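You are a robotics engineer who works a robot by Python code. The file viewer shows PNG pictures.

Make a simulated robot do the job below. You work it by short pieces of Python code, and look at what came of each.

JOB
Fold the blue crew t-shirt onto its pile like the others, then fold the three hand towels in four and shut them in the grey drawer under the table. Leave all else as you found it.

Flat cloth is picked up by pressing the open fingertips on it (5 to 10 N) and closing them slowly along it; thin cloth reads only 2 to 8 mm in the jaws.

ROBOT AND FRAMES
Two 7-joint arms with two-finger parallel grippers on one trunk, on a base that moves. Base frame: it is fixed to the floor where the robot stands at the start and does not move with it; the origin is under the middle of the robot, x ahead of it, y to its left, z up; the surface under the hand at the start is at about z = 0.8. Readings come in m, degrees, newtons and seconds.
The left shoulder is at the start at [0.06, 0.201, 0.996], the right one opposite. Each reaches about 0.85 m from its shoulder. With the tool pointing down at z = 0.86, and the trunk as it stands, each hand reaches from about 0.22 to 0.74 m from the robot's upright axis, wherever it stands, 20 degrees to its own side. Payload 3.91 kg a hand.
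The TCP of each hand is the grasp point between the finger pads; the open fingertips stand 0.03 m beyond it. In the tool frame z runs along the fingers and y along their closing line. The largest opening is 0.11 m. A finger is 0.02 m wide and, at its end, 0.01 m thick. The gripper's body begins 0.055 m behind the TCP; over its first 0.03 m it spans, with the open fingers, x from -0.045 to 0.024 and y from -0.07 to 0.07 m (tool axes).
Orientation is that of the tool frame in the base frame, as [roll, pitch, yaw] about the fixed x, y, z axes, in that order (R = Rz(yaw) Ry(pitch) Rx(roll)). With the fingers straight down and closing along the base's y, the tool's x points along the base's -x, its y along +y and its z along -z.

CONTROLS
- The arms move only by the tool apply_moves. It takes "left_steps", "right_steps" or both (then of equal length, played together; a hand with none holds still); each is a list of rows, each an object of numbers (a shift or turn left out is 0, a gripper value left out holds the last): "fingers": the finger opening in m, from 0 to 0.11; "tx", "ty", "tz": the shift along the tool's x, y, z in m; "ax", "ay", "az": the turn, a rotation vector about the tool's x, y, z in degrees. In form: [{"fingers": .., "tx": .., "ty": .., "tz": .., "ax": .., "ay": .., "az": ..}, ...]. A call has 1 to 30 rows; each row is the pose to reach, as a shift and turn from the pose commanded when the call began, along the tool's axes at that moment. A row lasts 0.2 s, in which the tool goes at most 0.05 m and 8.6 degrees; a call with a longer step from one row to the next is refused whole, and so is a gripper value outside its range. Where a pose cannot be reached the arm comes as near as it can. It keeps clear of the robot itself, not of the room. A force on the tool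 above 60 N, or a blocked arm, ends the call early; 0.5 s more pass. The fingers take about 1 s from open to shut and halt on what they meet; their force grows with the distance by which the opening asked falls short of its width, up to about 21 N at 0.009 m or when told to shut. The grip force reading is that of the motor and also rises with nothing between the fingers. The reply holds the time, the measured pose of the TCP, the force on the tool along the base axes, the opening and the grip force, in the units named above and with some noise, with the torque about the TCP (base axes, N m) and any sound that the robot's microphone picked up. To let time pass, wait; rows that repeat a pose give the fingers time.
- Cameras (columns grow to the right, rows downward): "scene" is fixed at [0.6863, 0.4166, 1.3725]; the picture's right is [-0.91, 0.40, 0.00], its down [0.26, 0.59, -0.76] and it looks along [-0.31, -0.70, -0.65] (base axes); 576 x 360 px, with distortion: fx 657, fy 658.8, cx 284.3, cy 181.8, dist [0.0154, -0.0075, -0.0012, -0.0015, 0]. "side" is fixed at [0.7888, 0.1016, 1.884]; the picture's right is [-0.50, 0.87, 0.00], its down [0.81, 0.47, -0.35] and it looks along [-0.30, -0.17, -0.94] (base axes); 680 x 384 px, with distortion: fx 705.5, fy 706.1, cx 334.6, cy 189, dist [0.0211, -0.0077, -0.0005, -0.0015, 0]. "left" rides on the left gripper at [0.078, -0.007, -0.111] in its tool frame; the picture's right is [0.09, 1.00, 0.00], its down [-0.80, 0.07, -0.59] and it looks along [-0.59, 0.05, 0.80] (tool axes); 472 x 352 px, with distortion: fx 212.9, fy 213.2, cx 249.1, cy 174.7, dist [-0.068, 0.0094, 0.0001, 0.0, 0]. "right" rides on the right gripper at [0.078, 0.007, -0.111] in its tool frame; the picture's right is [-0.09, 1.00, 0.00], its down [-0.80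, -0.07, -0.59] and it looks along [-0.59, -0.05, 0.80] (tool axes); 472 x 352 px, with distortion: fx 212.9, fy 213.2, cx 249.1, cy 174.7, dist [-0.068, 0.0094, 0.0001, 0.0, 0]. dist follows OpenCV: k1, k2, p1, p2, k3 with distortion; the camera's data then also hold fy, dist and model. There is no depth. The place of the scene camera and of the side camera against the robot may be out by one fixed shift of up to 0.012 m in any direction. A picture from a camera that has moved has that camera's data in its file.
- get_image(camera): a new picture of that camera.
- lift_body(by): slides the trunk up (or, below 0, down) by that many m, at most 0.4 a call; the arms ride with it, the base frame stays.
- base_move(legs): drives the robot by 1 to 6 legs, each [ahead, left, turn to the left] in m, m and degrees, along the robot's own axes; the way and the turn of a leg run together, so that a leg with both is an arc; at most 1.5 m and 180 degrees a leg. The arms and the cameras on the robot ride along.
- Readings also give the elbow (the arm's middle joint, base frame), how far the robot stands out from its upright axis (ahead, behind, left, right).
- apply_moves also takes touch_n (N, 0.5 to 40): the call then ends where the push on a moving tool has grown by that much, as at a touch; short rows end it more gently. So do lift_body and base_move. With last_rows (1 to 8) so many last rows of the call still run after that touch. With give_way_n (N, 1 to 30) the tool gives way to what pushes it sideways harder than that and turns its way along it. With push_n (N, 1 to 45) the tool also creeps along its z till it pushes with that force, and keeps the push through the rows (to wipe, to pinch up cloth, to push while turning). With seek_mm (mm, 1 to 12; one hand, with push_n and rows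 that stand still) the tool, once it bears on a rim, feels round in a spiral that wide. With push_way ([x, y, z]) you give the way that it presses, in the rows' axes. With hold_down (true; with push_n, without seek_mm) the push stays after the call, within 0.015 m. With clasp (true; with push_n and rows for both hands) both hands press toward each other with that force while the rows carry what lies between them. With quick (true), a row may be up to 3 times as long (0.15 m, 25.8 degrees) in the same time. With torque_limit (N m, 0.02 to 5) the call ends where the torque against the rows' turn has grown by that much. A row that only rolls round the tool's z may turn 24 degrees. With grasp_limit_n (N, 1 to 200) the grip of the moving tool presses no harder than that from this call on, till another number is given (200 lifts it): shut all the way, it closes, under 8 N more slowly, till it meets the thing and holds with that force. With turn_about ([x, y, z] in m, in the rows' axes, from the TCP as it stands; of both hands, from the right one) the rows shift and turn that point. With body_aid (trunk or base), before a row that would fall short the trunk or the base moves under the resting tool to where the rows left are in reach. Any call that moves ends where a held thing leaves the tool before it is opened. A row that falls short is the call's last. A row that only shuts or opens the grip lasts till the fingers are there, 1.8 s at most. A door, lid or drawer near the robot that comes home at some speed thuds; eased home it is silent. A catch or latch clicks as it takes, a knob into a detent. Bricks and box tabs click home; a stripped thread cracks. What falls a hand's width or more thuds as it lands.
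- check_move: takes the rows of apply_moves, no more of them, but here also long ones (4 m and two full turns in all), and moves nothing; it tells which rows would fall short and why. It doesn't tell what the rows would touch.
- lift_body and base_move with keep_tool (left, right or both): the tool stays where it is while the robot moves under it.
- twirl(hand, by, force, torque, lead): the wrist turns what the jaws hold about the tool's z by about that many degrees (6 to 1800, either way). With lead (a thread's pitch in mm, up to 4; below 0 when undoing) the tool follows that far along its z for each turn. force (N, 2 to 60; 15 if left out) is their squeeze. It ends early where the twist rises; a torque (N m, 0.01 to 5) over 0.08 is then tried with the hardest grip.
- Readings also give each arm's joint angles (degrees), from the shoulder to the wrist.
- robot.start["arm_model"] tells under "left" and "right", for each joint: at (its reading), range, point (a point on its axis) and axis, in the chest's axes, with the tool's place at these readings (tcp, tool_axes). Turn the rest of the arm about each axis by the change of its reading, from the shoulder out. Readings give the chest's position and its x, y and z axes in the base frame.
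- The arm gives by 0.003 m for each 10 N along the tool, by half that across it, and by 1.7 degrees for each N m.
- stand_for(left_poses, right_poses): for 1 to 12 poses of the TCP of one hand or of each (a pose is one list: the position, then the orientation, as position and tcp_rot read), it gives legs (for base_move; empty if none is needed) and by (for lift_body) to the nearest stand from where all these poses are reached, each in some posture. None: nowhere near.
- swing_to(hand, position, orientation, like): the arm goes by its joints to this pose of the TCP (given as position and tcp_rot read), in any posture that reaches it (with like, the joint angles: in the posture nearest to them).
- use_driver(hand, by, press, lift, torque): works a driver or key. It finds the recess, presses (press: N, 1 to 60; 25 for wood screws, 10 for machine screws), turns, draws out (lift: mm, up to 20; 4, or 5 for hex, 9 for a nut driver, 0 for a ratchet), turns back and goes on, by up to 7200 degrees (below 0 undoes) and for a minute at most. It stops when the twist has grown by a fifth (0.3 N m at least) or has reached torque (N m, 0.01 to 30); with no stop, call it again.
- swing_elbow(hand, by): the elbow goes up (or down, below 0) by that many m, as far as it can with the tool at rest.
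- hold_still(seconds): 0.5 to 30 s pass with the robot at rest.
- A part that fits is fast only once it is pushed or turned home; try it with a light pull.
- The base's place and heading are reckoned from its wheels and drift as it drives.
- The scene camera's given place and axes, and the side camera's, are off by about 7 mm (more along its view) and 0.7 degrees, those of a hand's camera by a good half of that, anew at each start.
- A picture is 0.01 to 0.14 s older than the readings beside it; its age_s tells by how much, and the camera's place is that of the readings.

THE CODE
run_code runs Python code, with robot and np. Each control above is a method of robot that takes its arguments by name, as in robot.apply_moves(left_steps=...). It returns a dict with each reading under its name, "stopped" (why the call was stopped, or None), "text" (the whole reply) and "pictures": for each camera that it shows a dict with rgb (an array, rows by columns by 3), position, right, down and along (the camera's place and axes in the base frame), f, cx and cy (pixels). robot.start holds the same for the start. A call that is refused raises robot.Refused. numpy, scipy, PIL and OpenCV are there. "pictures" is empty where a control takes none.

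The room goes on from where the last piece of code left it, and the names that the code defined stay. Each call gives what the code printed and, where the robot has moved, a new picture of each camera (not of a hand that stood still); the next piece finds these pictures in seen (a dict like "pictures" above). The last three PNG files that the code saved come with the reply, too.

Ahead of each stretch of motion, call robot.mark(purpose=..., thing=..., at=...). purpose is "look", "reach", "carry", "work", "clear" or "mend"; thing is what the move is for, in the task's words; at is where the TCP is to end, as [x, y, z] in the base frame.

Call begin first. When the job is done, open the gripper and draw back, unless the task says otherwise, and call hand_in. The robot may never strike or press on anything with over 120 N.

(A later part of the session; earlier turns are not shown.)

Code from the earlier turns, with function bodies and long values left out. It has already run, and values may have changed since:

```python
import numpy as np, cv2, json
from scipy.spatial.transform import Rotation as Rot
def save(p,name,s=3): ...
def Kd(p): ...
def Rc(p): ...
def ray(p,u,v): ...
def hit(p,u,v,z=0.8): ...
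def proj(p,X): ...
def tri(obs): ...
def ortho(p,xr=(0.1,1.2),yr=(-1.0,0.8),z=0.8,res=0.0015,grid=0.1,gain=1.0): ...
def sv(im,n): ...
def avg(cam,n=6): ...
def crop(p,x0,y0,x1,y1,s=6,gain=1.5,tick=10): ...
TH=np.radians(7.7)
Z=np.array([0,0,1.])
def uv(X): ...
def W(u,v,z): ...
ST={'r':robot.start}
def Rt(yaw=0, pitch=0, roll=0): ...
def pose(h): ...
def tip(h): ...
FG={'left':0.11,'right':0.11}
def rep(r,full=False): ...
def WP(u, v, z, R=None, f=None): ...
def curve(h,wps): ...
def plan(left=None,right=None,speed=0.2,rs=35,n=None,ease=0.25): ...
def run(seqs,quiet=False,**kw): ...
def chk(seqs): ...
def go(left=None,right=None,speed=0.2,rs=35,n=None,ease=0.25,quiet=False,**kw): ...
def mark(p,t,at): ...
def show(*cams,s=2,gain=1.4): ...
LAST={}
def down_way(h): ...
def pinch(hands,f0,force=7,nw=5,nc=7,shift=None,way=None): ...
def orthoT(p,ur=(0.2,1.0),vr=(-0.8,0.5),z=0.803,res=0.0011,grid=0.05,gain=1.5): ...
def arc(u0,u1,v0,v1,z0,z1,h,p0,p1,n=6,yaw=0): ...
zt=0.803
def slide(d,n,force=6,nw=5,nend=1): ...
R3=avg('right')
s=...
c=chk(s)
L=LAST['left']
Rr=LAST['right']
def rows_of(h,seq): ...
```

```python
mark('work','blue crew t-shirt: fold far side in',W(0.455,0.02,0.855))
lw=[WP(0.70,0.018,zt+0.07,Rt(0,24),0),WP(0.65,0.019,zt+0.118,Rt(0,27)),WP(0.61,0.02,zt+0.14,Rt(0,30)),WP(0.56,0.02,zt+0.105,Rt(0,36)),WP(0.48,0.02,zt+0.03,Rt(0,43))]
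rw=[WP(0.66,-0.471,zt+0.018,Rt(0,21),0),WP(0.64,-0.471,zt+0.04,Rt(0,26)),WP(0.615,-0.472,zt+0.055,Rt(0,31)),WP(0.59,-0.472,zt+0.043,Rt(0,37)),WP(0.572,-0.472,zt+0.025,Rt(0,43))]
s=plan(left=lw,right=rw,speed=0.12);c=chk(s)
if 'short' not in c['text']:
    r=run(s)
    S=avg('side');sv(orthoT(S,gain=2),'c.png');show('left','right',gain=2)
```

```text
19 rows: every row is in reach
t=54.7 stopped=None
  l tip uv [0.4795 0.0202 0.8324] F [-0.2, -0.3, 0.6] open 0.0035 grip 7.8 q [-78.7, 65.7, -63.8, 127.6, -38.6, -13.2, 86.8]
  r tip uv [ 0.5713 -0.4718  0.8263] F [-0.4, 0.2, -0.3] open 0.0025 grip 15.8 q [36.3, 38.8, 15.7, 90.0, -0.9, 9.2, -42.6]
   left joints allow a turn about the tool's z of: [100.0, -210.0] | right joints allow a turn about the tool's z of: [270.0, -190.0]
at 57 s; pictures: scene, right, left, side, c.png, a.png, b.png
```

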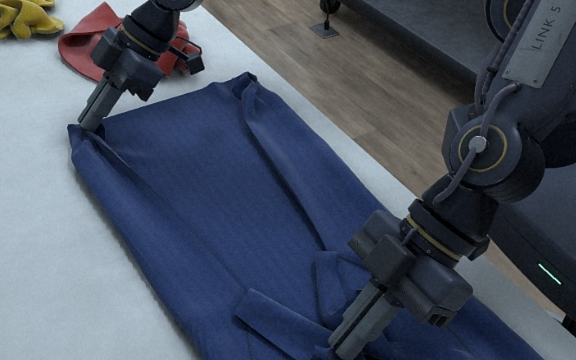

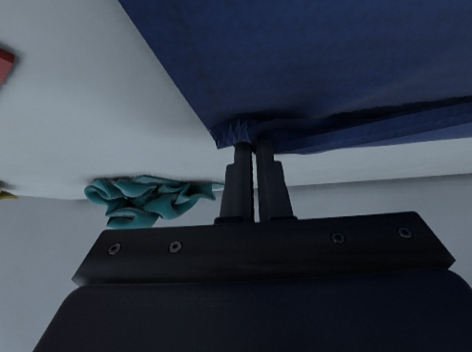

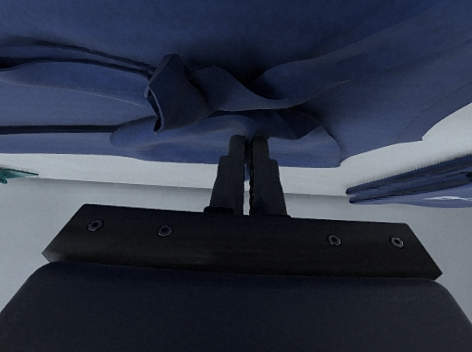

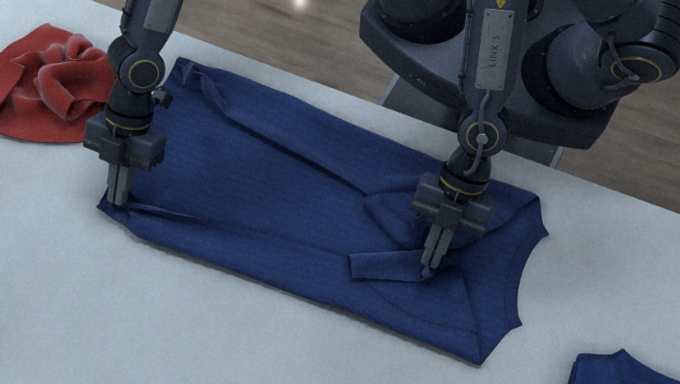

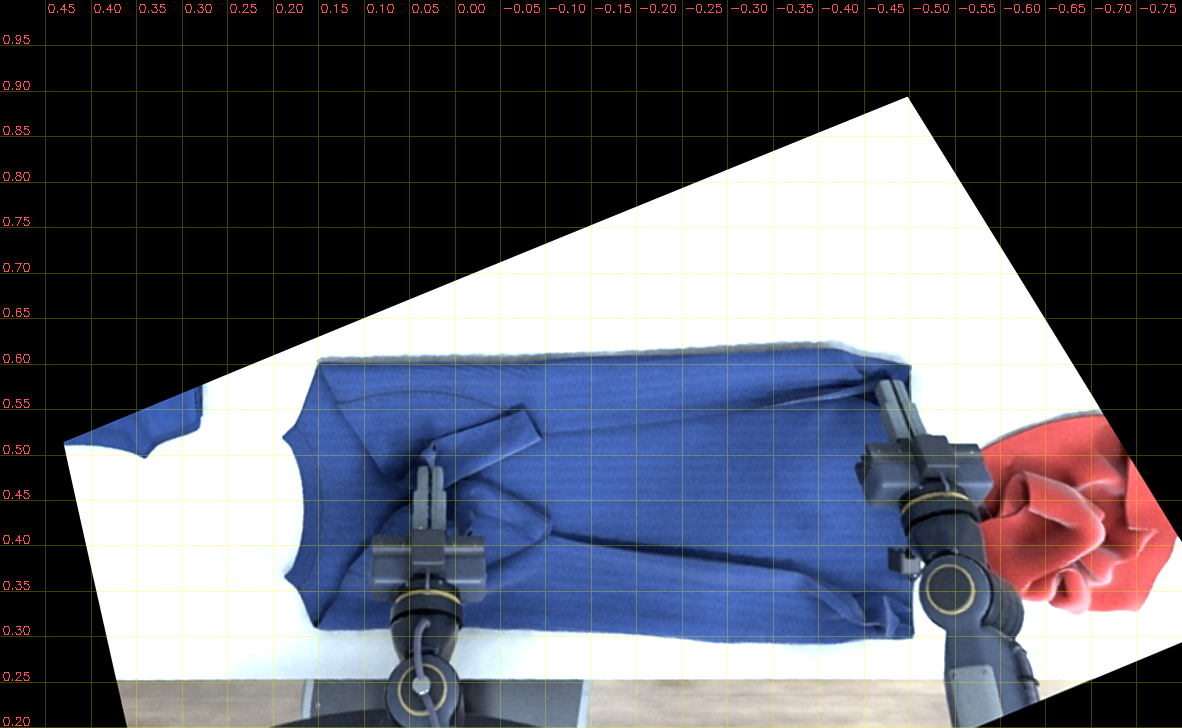

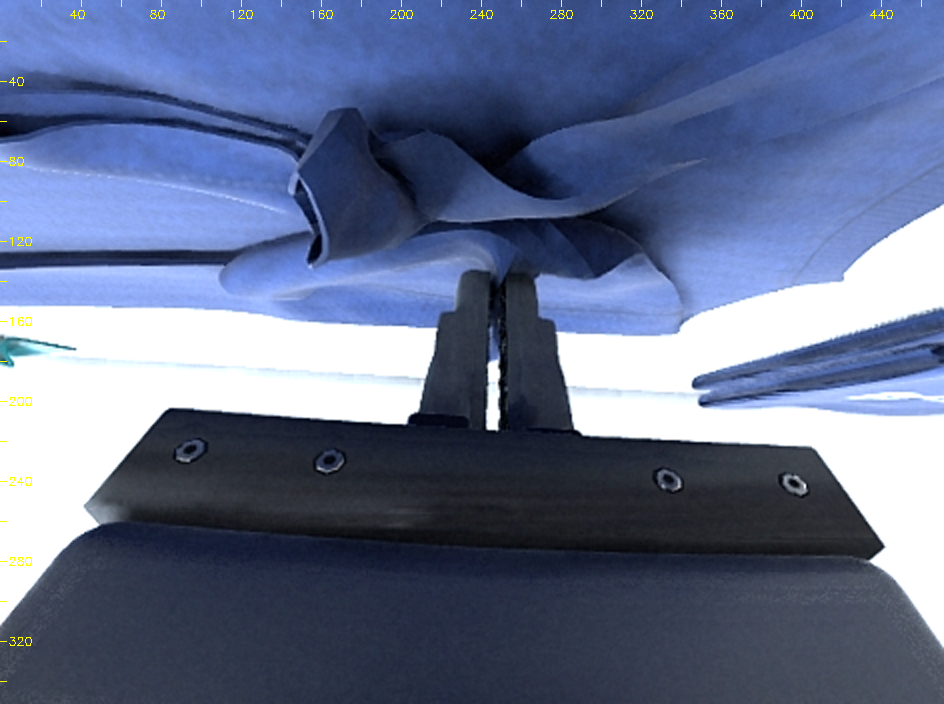

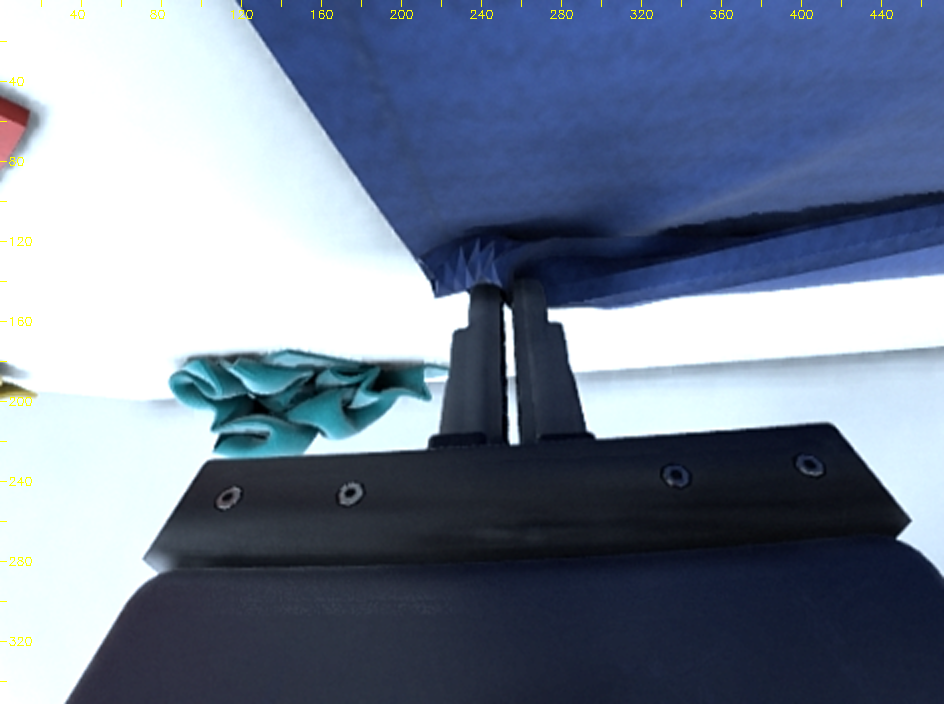

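```python
mark('work','blue crew t-shirt: lay the far flap down',W(0.435,0.02,0.84))
r=go(left=[WP(0.452,0.02,zt+0.018,Rt(0,40))],right=[WP(0.535,-0.472,zt+0.014,Rt(0,40))],speed=0.06,quiet=True)
def unpinch(hands,f1,force=3,nw=3,nc=4):
    steps={}
    for h in hands:
        fh=f1[h] if isinstance(f1,dict) else f1
        fs=[0]*nw+list(np.linspace(0.012,fh,nc))+[fh]
        steps[h+'_steps']=[dict(fingers=float(f)) for f in fs];FG[h]=fh
    way=[float(x) for x in np.mean([down_way(h) for h in hands],0)]
    return rep(robot.apply_moves(**steps,push_n=force,push_way=way))
r=unpinch(['left','right'],0.04)
mark('clear','blue crew t-shirt',W(0.43,0.06,0.93))
r=go(left=[WP(0.44,0.02,zt+0.05,Rt(0,34),0.045),WP(0.44,0.06,zt+0.10,Rt(0,15),0.045)],right=[WP(0.52,-0.47,zt+0.05,Rt(0,34),0.045),WP(0.51,-0.40,zt+0.11,Rt(0,15),0.045)])
S=avg('side');sv(orthoT(S,gain=2),'c.png');show('left','right',gain=2)
```

```text
t=61.8 stopped=None
  l tip uv [0.4517 0.0198 0.8151] F [-0.2, 0.6, 1.5] open 0.04 grip 0.0 q [-80.9, 67.4, -62.2, 130.7, -38.8, -14.5, 90.5]
  r tip uv [ 0.5355 -0.4716  0.8115] F [-0.6, 1.1, 2.6] open 0.0393 grip 0.1 q [38.8, 36.7, 15.5, 95.1, -1.3, 8.7, -43.5]
   left joints allow a turn about the tool's z of: [100.0, -210.0] | right joints allow a turn about the tool's z of: [280.0, -190.0]
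t=63.4 stopped=None
  l tip uv [0.4406 0.06   0.9022] F [-0.4, -0.1, 0.1] open 0.045 grip 0.1 q [-41.5, 21.3, -22.3, 115.6, -26.9, 41.1, 45.9]
  r tip uv [ 0.5097 -0.4002  0.9127] F [0.3, -0.2, -0.3] open 0.0452 grip 0.1 q [5.7, 27.3, -6.1, 85.2, -15.0, 50.0, -12.9]
   left joints allow a turn about the tool's z of: [240.0, -200.0] | right joints allow a turn about the tool's z of: [230.0, -180.0]
at 63 s; pictures: scene, right, left, side, c.png, a.png, b.png
```

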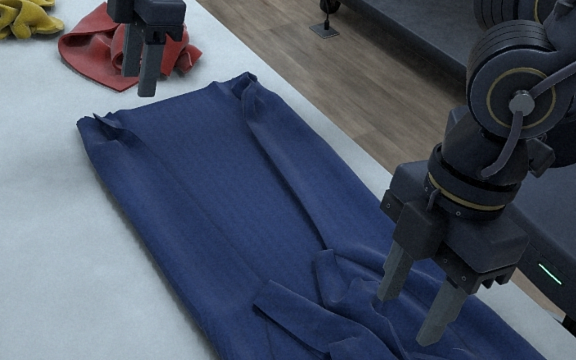

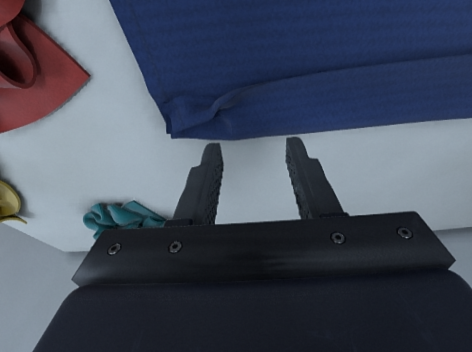

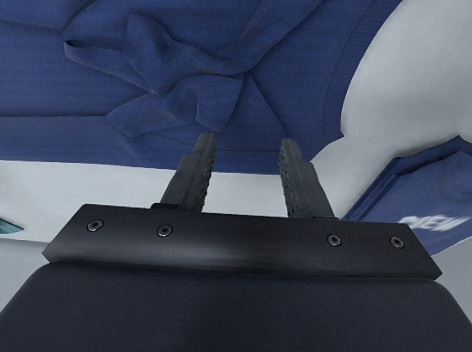

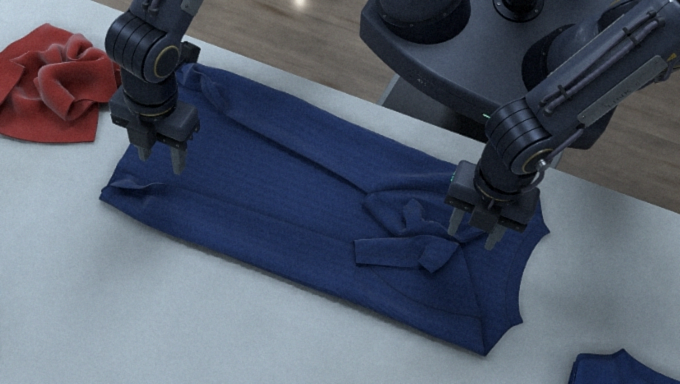

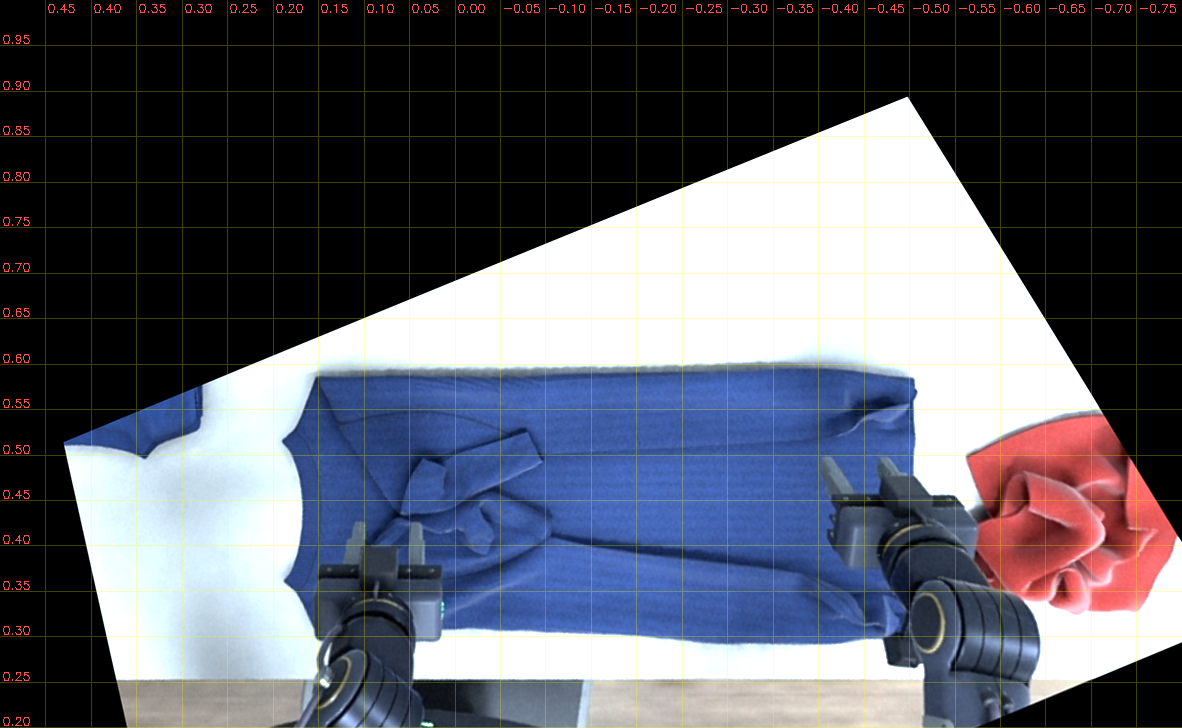

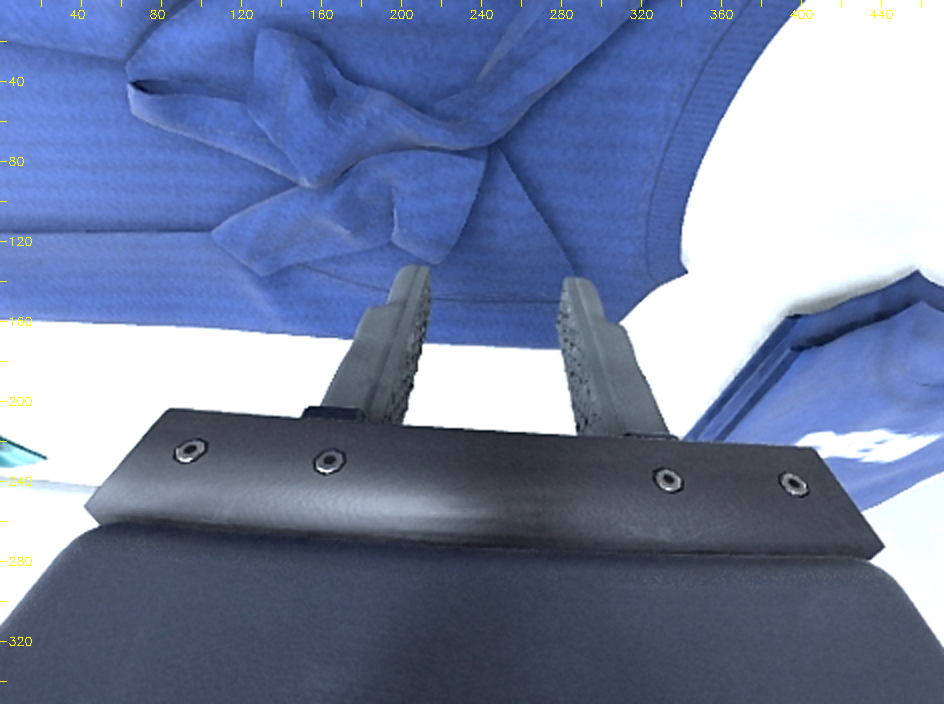

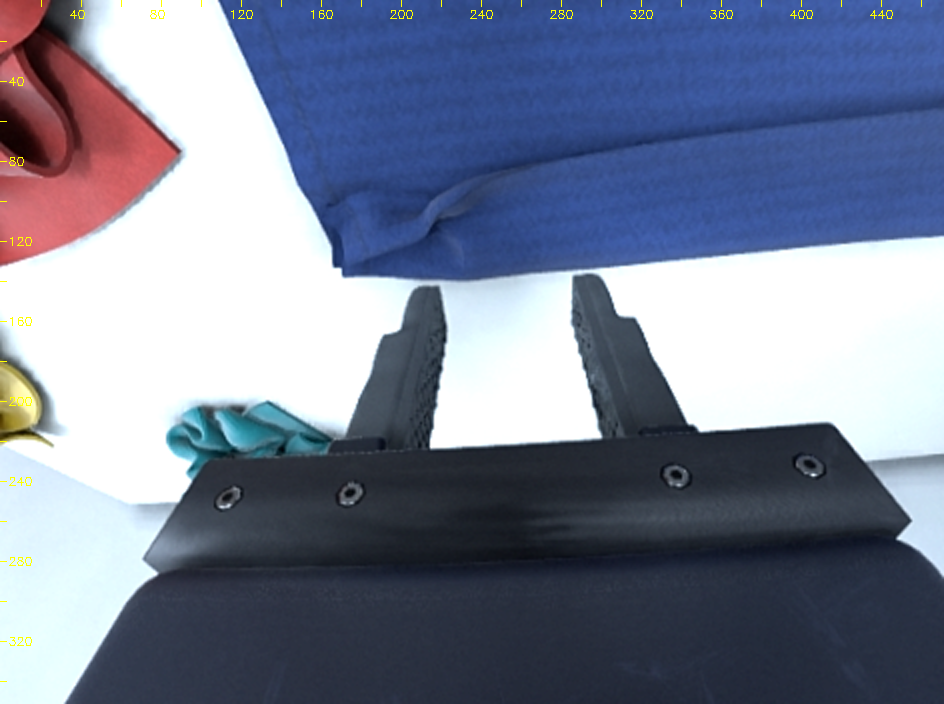

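```python
def base_now():
    x,y,h=ST['r']['robot x, y, heading'];return np.array([x,y,0.]),np.radians(h)
def virt(p,R,b,dz=0):
    # b=(u,v,heading rel. table): pose as it would be seen from the present stand
    o,h=base_now();ob=W(b[0],b[1],dz);hb=TH+np.radians(b[2])
    M=Rot.from_euler('z',h-hb).as_matrix();return o+M@(p-ob),M@R
def vchk(b,left=None,right=None,dz=0,f=0.04):
    st={}
    for h,w in(('left',left),('right',right)):
        if w:
            seq=[]
            for p,R,_ in w:
                pp,RR=virt(p-0.03*R[:,2],R,b,dz);seq.append((pp,RR,f))
            st[h+'_steps']=rows_of(h,seq)
    try: t=robot.check_move(**st)['text']
    except robot.Refused as e: t='REF '+str(e)
    print(b,t[:420]);return t
def hp(v,h,p,yaw=90): return WP(0.322,v,zt+h,Rt(yaw,p)),WP(0.553,v,zt+h,Rt(yaw,p))
def two(lst): return dict(left=[a for a,b in lst],right=[b for a,b in lst])
for vr in(-0.35,-0.42,-0.5):
    vchk((0.02,vr,0),**two([hp(-0.45,0.1,10),hp(-0.497,0.03,25),hp(-0.497,0,25),hp(-0.42,0.08,12),hp(-0.34,0.16,0)]))
for vr in(0.05,0.12,0.2):
    vchk((0.02,vr,0),**two([hp(-0.02,0.16,0),hp(0.06,0.08,-22),hp(0.135,0.0,-42)]))
```

```text
(0.02, -0.35, 0) every row is in reach
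(0.02, -0.42, 0) every row is in reach
(0.02, -0.5, 0) every row is in reach
(0.02, 0.05, 0) every row is in reach
(0.02, 0.12, 0) every row is in reach
(0.02, 0.2, 0) every row is in reach
at 63 s; pictures: scene, side
```

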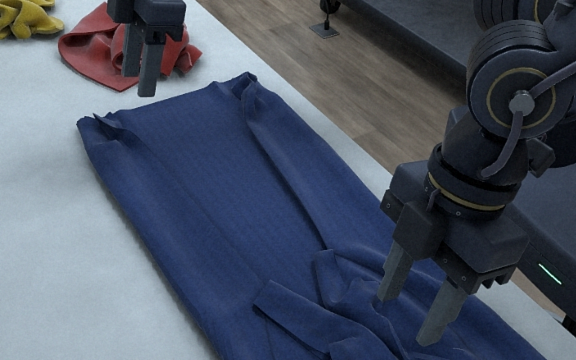

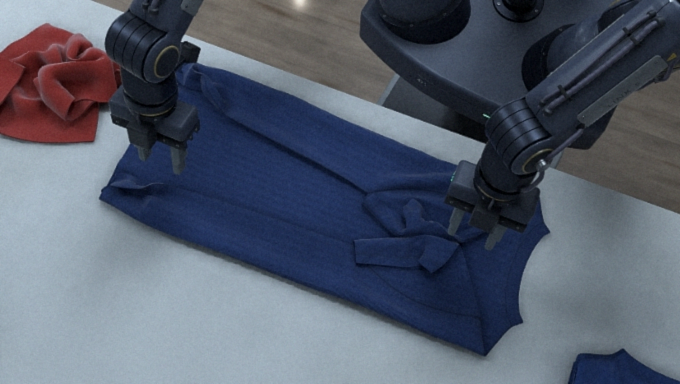

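```python
for vr in(-0.1,-0.2,-0.26,-0.3):
    vchk((0.02,vr,0),**two([hp(-0.45,0.1,10),hp(-0.497,0.03,25),hp(-0.497,0,25),hp(-0.42,0.08,12),hp(-0.30,0.2,0),hp(-0.2,0.29,-10)]))
for vr in(-0.02,0.03,0.08):
    vchk((0.02,vr,0),**two([hp(-0.16,0.29,-10),hp(-0.02,0.16,-20),hp(0.06,0.08,-32),hp(0.135,0.0,-42)]))
print(ST['r']['text'])
```

```text
(0.02, -0.1, 0) left hand would fall short: row 1, 2, 3, 4, 5, 6 (row 1: the arm would meet the other arm; short by 0.052 m and 9.0 degrees; another posture of the arm reaches the last pose; with body_aid the robot looks for a place from which the rows are in reach)
right hand would fall short: row 2, 3, 4 (row 2: the arm would meet the other arm; short by 0.057 m and 10.0 degrees; another posture of the arm reaches the last pose; w
(0.02, -0.2, 0) right hand would fall short: row 6 (row 6: the arm would meet the other arm; short by 0.02 m and 1.0 degrees; another posture of the arm reaches the last pose; with body_aid the robot looks for a place from which the rows are in reach)
(0.02, -0.26, 0) right hand would fall short: row 6 (row 6: joint 6 at its end (1 is at the shoulder); short by 0.023 m and 2.0 degrees; the last pose is in reach with the trunk moved by 0.05 m; with body_aid the robot looks for a place from which the rows are in reach)
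(0.02, -0.3, 0) right hand would fall short: row 6 (row 6: joint 6 at its end (1 is at the shoulder); short by 0.033 m and 2.0 degrees; the last pose is in reach with the trunk moved by 0.05 m; with body_aid the robot looks for a place from which the rows are in reach)
(0.02, -0.02, 0) left hand would fall short: row 1 (row 1: the arm would meet the other arm; short by 0.018 m and 5.0 degrees; another posture of the arm reaches the last pose; with body_aid the robot looks for a place from which the rows are in reach)
right hand would fall short: row 4 (row 4: joint 6 at its end (1 is at the shoulder); short by 0.08 m and 7.0 degrees; no clear posture reaches the last pose from here; it does with th
(0.02, 0.03, 0) left hand would fall short: row 1 (row 1: the arm would meet the other arm; short by 0.023 m and 5.0 degrees; another posture of the arm reaches the last pose; with body_aid the robot looks for a place from which the rows are in reach)
right hand would fall short: row 4 (row 4: joint 6 at its end (1 is at the shoulder); short by 0.024 m and 2.0 degrees; no clear posture reaches the last pose from here; it does with t
(0.02, 0.08, 0) left hand would fall short: row 1, 2 (row 1: the arm would meet the other arm; short by 0.061 m and 13.0 degrees; another posture of the arm reaches the last pose; with body_aid the robot looks for a place from which the rows are in reach)
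right hand would fall short: row 2 (row 2: the arm would meet the other arm; short by 0.193 m and 10.0 degrees; no clear posture reaches the last pose from here; it does with the b
time: 63.4
left_position: [0.421, 0.1176, 0.9312]
left_tcp_rot: [-179.8, 14.7, -172.4]
left_wrist_force: [-0.4, -0.1, 0.1]
left_wrist_torque: [0.02, -0.05, -0.01]
left_opening: 0.045
left_finger_force: 0.1
left_joint angles: [-41.5, 21.3, -22.3, 115.6, -26.9, 41.1, 45.9]
left_elbow: [0.152, 0.233, 1.321]
right_position: [0.551, -0.3294, 0.9417]
right_tcp_rot: [179.9, 15.0, -172.5]
right_wrist_force: [0.3, -0.2, -0.3]
right_wrist_torque: [0.03, 0.02, 0.02]
right_opening: 0.0452
right_finger_force: 0.1
right_joint angles: [5.7, 27.3, -6.1, 85.2, -15.0, 50.0, -12.9]
right_elbow: [0.214, -0.319, 1.274]
left joints allow a turn about the tool's z of: [240.0, -200.0]
right joints allow a turn about the tool's z of: [230.0, -180.0]
trunk travel left (down, up): [-0.44, 0.15]
robot x, y, heading: [0.0013, 0.0027, 0.0]
stands out: [0.58, 0.29, 0.3, 0.39]
chest position: [0.0017, -0.0006, 0.9966]
chest axes: [[1.0, 0.0, -0.0018], [0.0, 1.0, 0.0006], [0.0018, -0.0006, 1.0]]
at 63 s; pictures: scene, side
```

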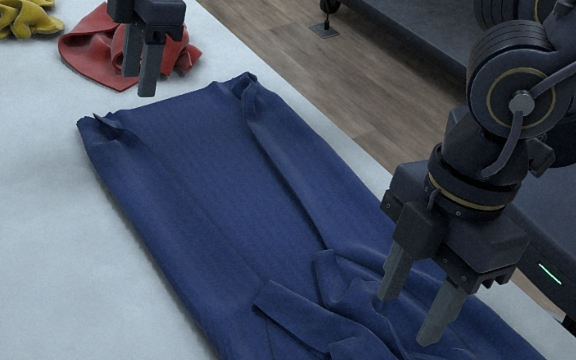

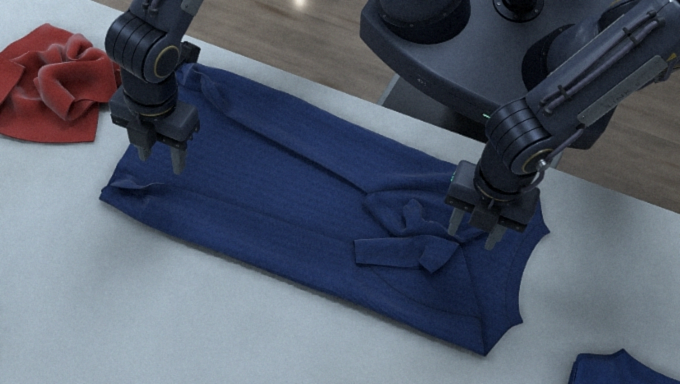

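```python
def drive(u,v,head=0,**kw):
    o,h=base_now();turn=TH+np.radians(head)-h;d=W(u,v,0)-o
    dd=Rot.from_euler('z',-(h+turn/2)).as_matrix()@d/np.sinc(turn/2/np.pi)
    r=rep(robot.base_move(legs=[[float(dd[0]),float(dd[1]),float(np.degrees(turn))]],**kw))
    o,h=base_now();print('  base uv',uv(o),'head',np.degrees(h-TH));return r
mark('reach','blue crew t-shirt: hem corners',W(0.55,-0.49,0.86))
r=drive(0.012,-0.25)
show('right','left',gain=1.5)
```

```text
t=65.6 stopped=None
  l tip uv [ 0.4386 -0.1417  0.9024] F [-0.3, 0.1, 0.3] open 0.045 grip 0.1 q [-41.6, 21.2, -22.4, 115.6, -26.9, 41.2, 45.9]
  r tip uv [ 0.5653 -0.5899  0.9124] F [0.0, -0.2, -0.3] open 0.0452 grip 0.1 q [5.8, 27.3, -6.1, 85.3, -14.9, 49.9, -13.1]
  base uv [ 0.0131 -0.2614  0.    ] head -0.10000000000000014
at 66 s; pictures: scene, right, left, side, a.png, b.png
```

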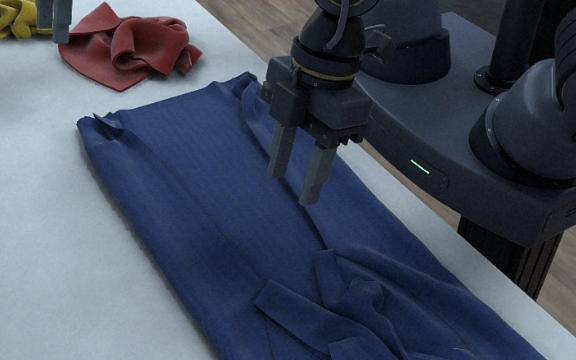

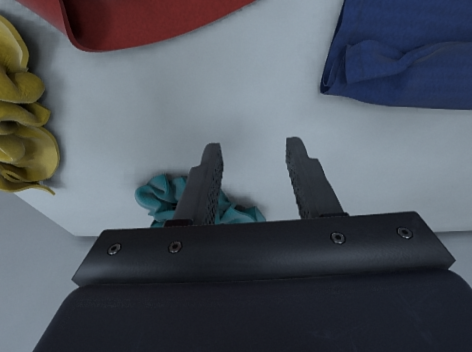

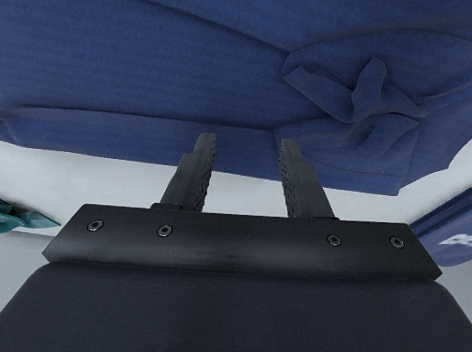

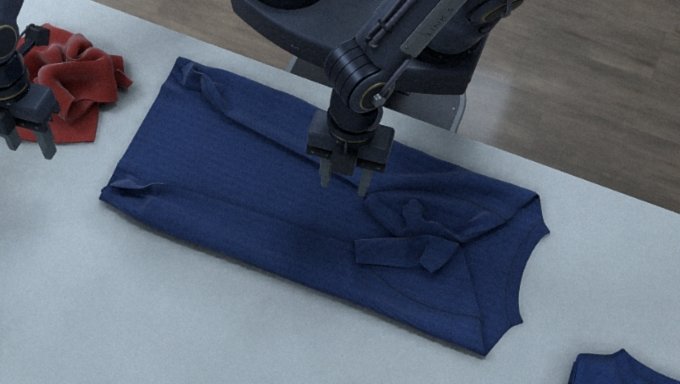

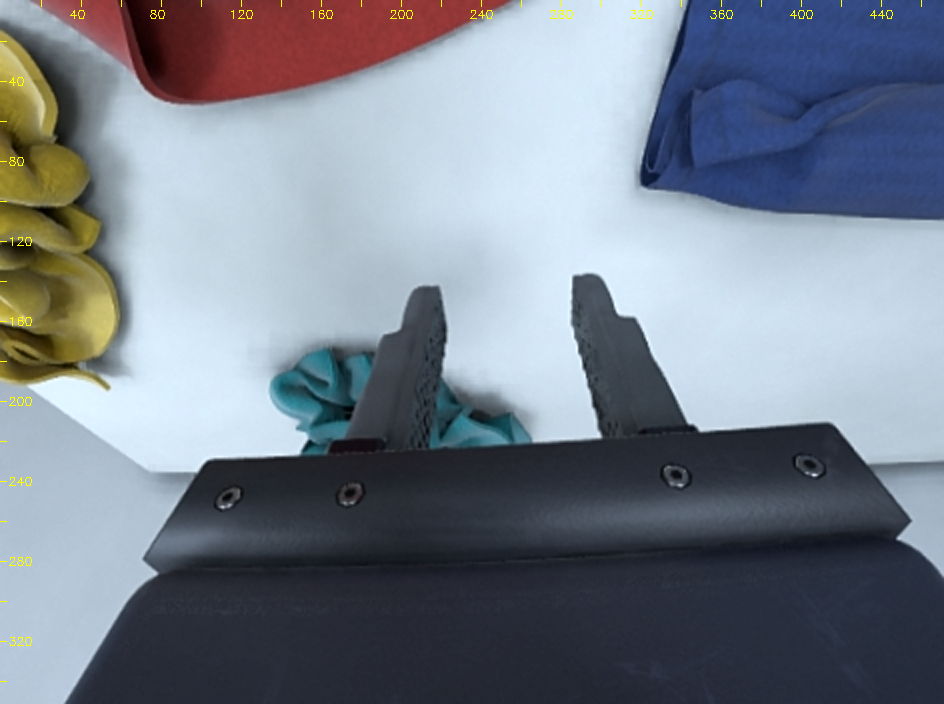

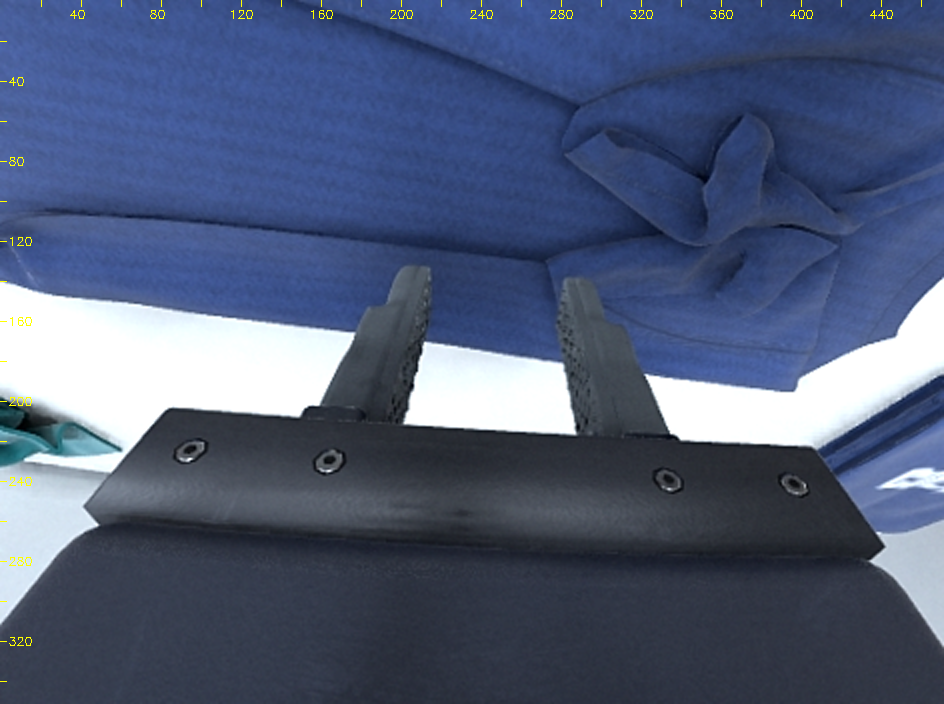

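```python
Rr=LAST['right'];YEL0=Rr
print('far hem corner',uv(hit(Rr,321,92,0.808)),uv(hit(Rr,342,0,0.805)),'table end',uv(hit(Rr,73,234,0.802)),uv(hit(Rr,15,192,0.802)))
S=avg('side')
for q in[(178,57),(99,199)]:print(uv(hit(S,*q,0.806)))
mark('reach','blue crew t-shirt: hem corners',W(0.55,-0.497,0.86))
s=plan(left=[WP(0.35,-0.38,zt+0.10,Rt(65,17),0.04),WP(0.32,-0.488,zt+0.03,Rt(90,18),0.04)],right=[WP(0.555,-0.52,zt+0.10,Rt(65,17),0.04),WP(0.549,-0.488,zt+0.03,Rt(90,18),0.04)],rs=40)
c=chk(s)
if 'short' not in c['text']:
    r=run(s);show('left','right',gain=1.8)
```

```text
far hem corner [ 0.5775 -0.5037  0.808 ] [ 0.4912 -0.5092  0.805 ] table end [ 0.9979 -1.0439  0.802 ] [ 0.7966 -1.0401  0.802 ]
[ 0.3016 -0.5029  0.806 ]
[ 0.5855 -0.5023  0.806 ]
13 rows: every row is in reach
t=68.5 stopped=None
  l tip uv [ 0.3198 -0.4885  0.832 ] F [-0.4, 0.4, 0.4] open 0.042 grip 0.1 q [-74.4, 75.8, -24.1, 59.4, 5.9, 81.4, 148.3]
  r tip uv [ 0.5484 -0.4882  0.8325] F [0.3, 0.0, -0.3] open 0.0393 grip 0.1 q [18.6, 41.8, 16.4, 81.2, -15.2, 59.1, -88.7]
   left joints allow a turn about the tool's z of: [350.0, -30.0] | right joints allow a turn about the tool's z of: [80.0, -110.0]
at 69 s; pictures: scene, right, left, side, a.png, b.png
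```

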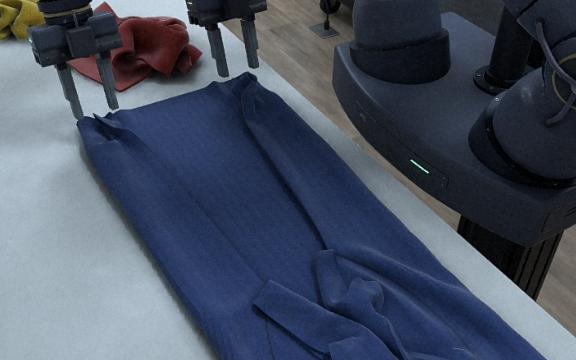

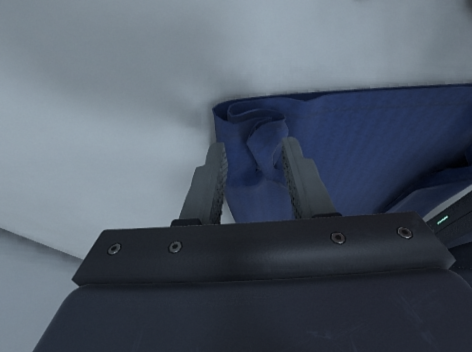

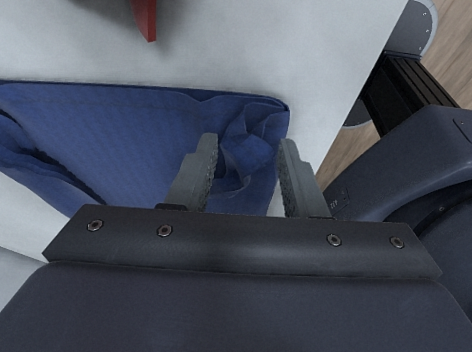

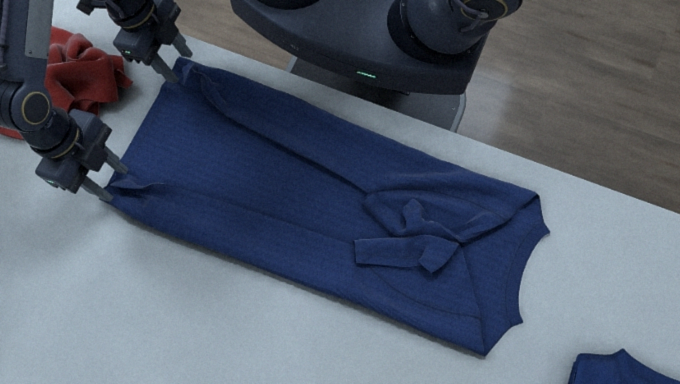

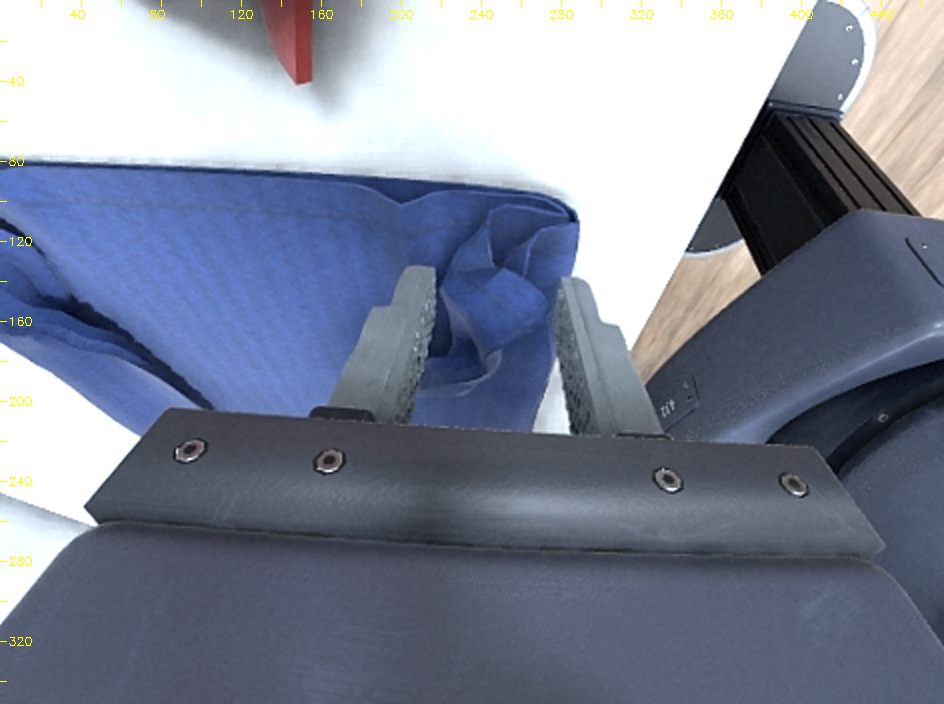

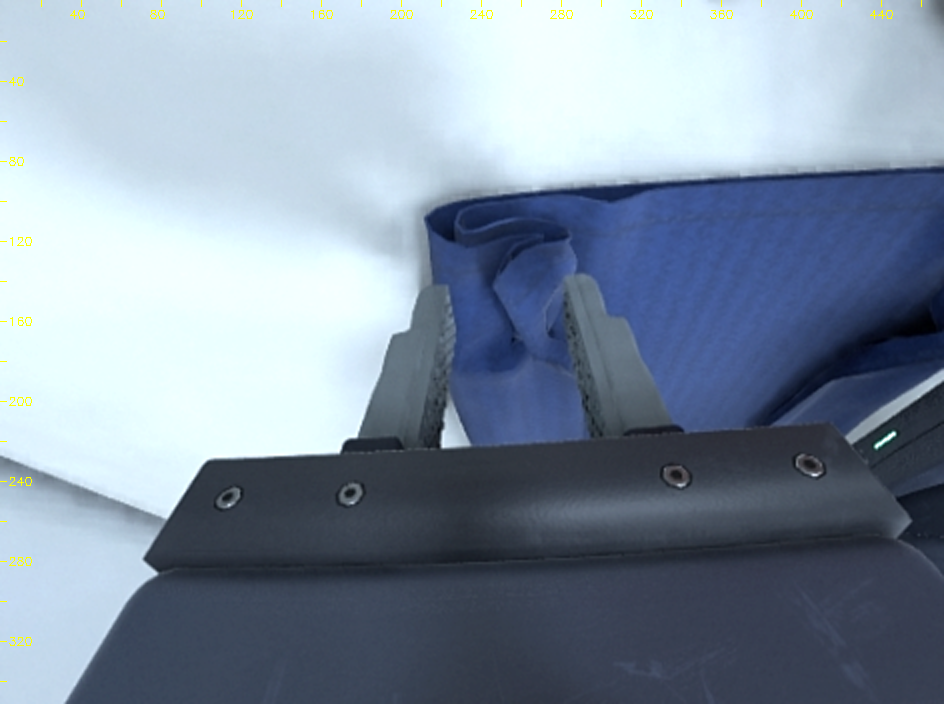

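```python
L=LAST['left'];Rr=LAST['right']
a=uv(hit(L,288,108,0.808));b=uv(hit(L,240,92,0.803));c_=uv(hit(Rr,212,107,0.808));d=uv(hit(Rr,260,94,0.803));print(a,b,c_,d)
tl=uv(tip('left'));tr=uv(tip('right'))
gl=np.array([a[0]+0.031,b[1]+0.02]);gr=np.array([c_[0]-0.031,d[1]+0.02]);print(gl,gr)
assert np.abs(gl-tl[:2]).max()<0.02 and np.abs(gr-tr[:2]).max()<0.02
mark('reach','blue crew t-shirt: pinch hem corners',W(gr[0],gr[1],0.835))
r=pinch(['left','right'],0.04,force=8,nw=6,nc=6,shift={'left':W(gl[0]-tl[0],gl[1]-tl[1],-0.014),'right':W(gr[0]-tr[0],gr[1]-tr[1],-0.014)})
show('left','right',gain=1.8)
```

```text
[ 0.2928 -0.51    0.808 ] [ 0.3295 -0.5165  0.803 ] [ 0.5741 -0.5082  0.808 ] [ 0.5373 -0.5122  0.803 ]
[ 0.3238 -0.4965] [ 0.5431 -0.4922]
t=77.5 stopped=None
  l tip uv [ 0.3236 -0.4968  0.8072] F [-1.1, 0.5, 7.9] open 0.0077 grip 4.2 q [-73.5, 79.2, -23.7, 57.4, 6.4, 79.5, 148.5]
  r tip uv [ 0.5444 -0.4918  0.8068] F [0.7, -0.1, 8.3] open 0.009 grip 5.2 q [20.2, 43.5, 16.0, 83.3, -15.8, 54.7, -89.7]
   left joints allow a turn about the tool's z of: [350.0, -30.0] | right joints allow a turn about the tool's z of: [90.0, -110.0]
at 78 s; pictures: scene, right, left, side, a.png, b.png
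```

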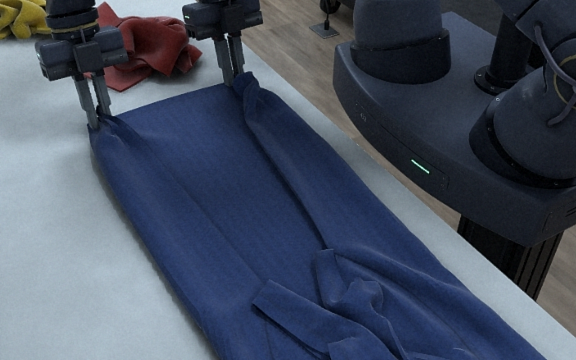

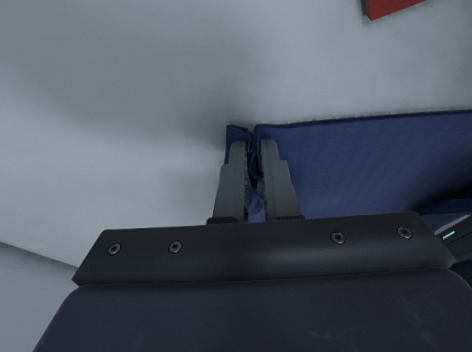

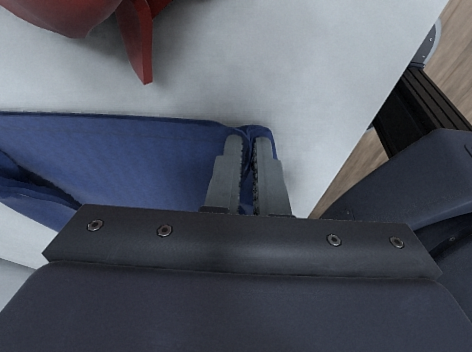

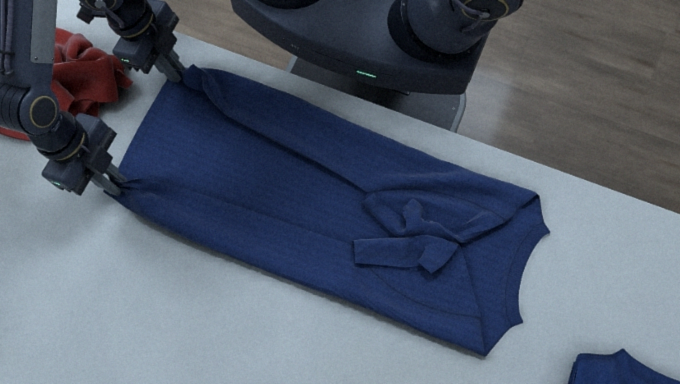

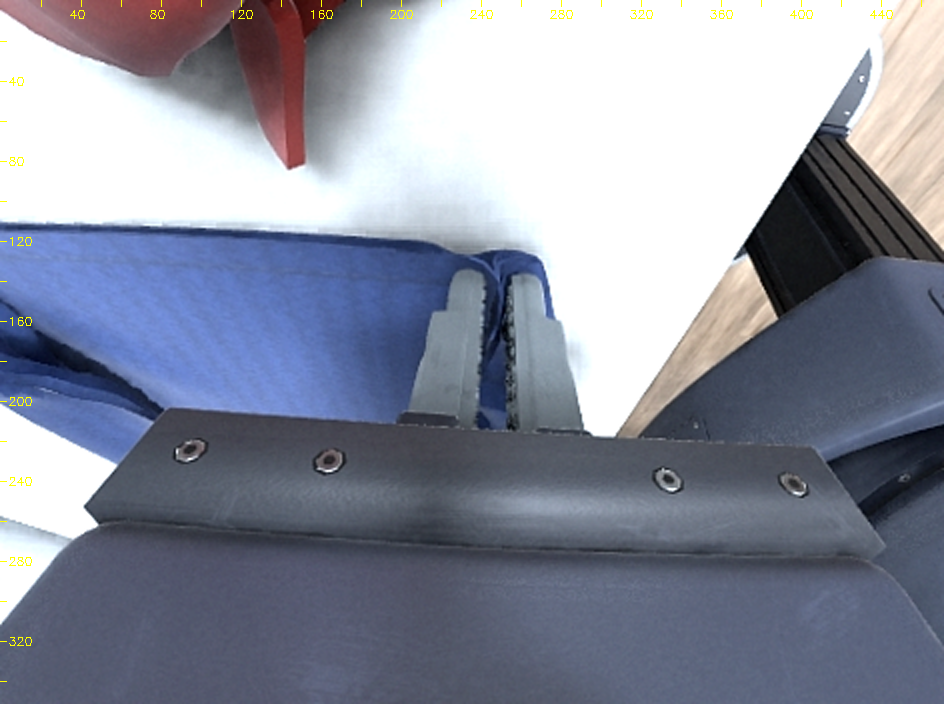

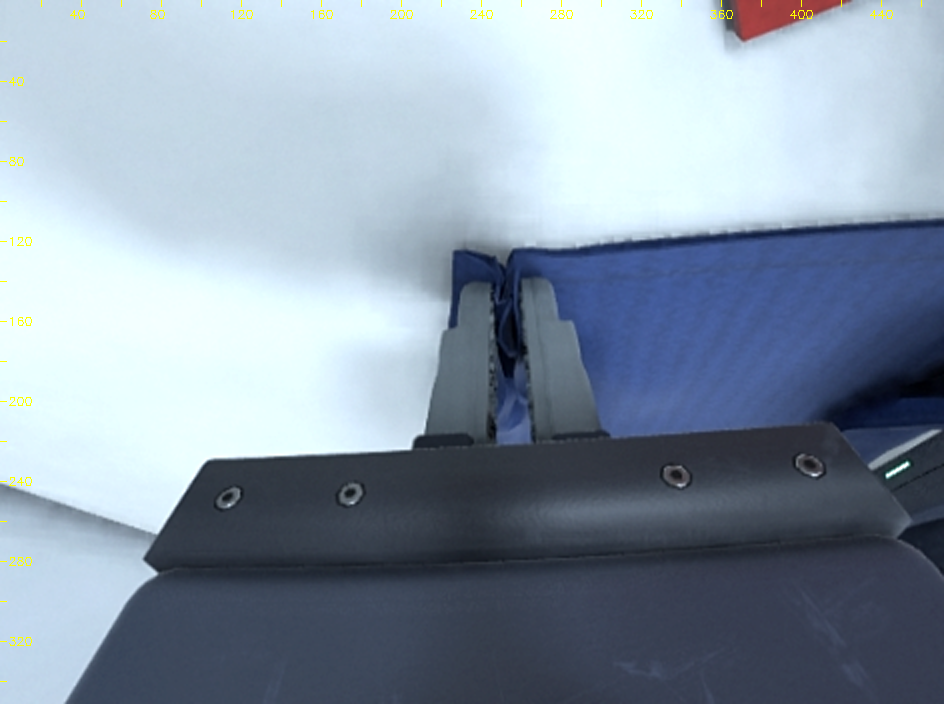

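```python
mark('work','blue crew t-shirt: fold hem up to the shoulders',W(0.542,-0.33,1.0))
def hp2(v,h,p,ul=0.327,ur=0.541): return WP(ul,v,zt+h,Rt(90,p),0),WP(ur,v,zt+h,Rt(90,p),0)
FG['left']=FG['right']=1e-4
s=plan(**two([hp2(-0.485,0.025,17),hp2(-0.41,0.095,8),hp2(-0.33,0.175,-2)]),speed=0.14);c=chk(s)
if 'short' not in c['text']:
    r=run(s);show('left','right',gain=1.8)
```

```text
10 rows: every row is in reach
t=80.1 stopped=None
  l tip uv [ 0.3269 -0.3297  0.9789] F [-0.1, -0.1, 0.0] open 0.004 grip 20.6 q [-73.9, 31.3, -30.3, 97.8, 2.3, 67.9, 135.0]
  r tip uv [ 0.5407 -0.3293  0.9766] F [0.1, -0.3, -0.4] open 0.0047 grip 20.3 q [-17.1, 41.5, 11.9, 67.9, -27.4, 83.6, -57.3]
   left joints allow a turn about the tool's z of: [360.0, -50.0] | right joints allow a turn about the tool's z of: [160.0, -130.0]
at 81 s; pictures: scene, right, left, side, a.png, b.png
```

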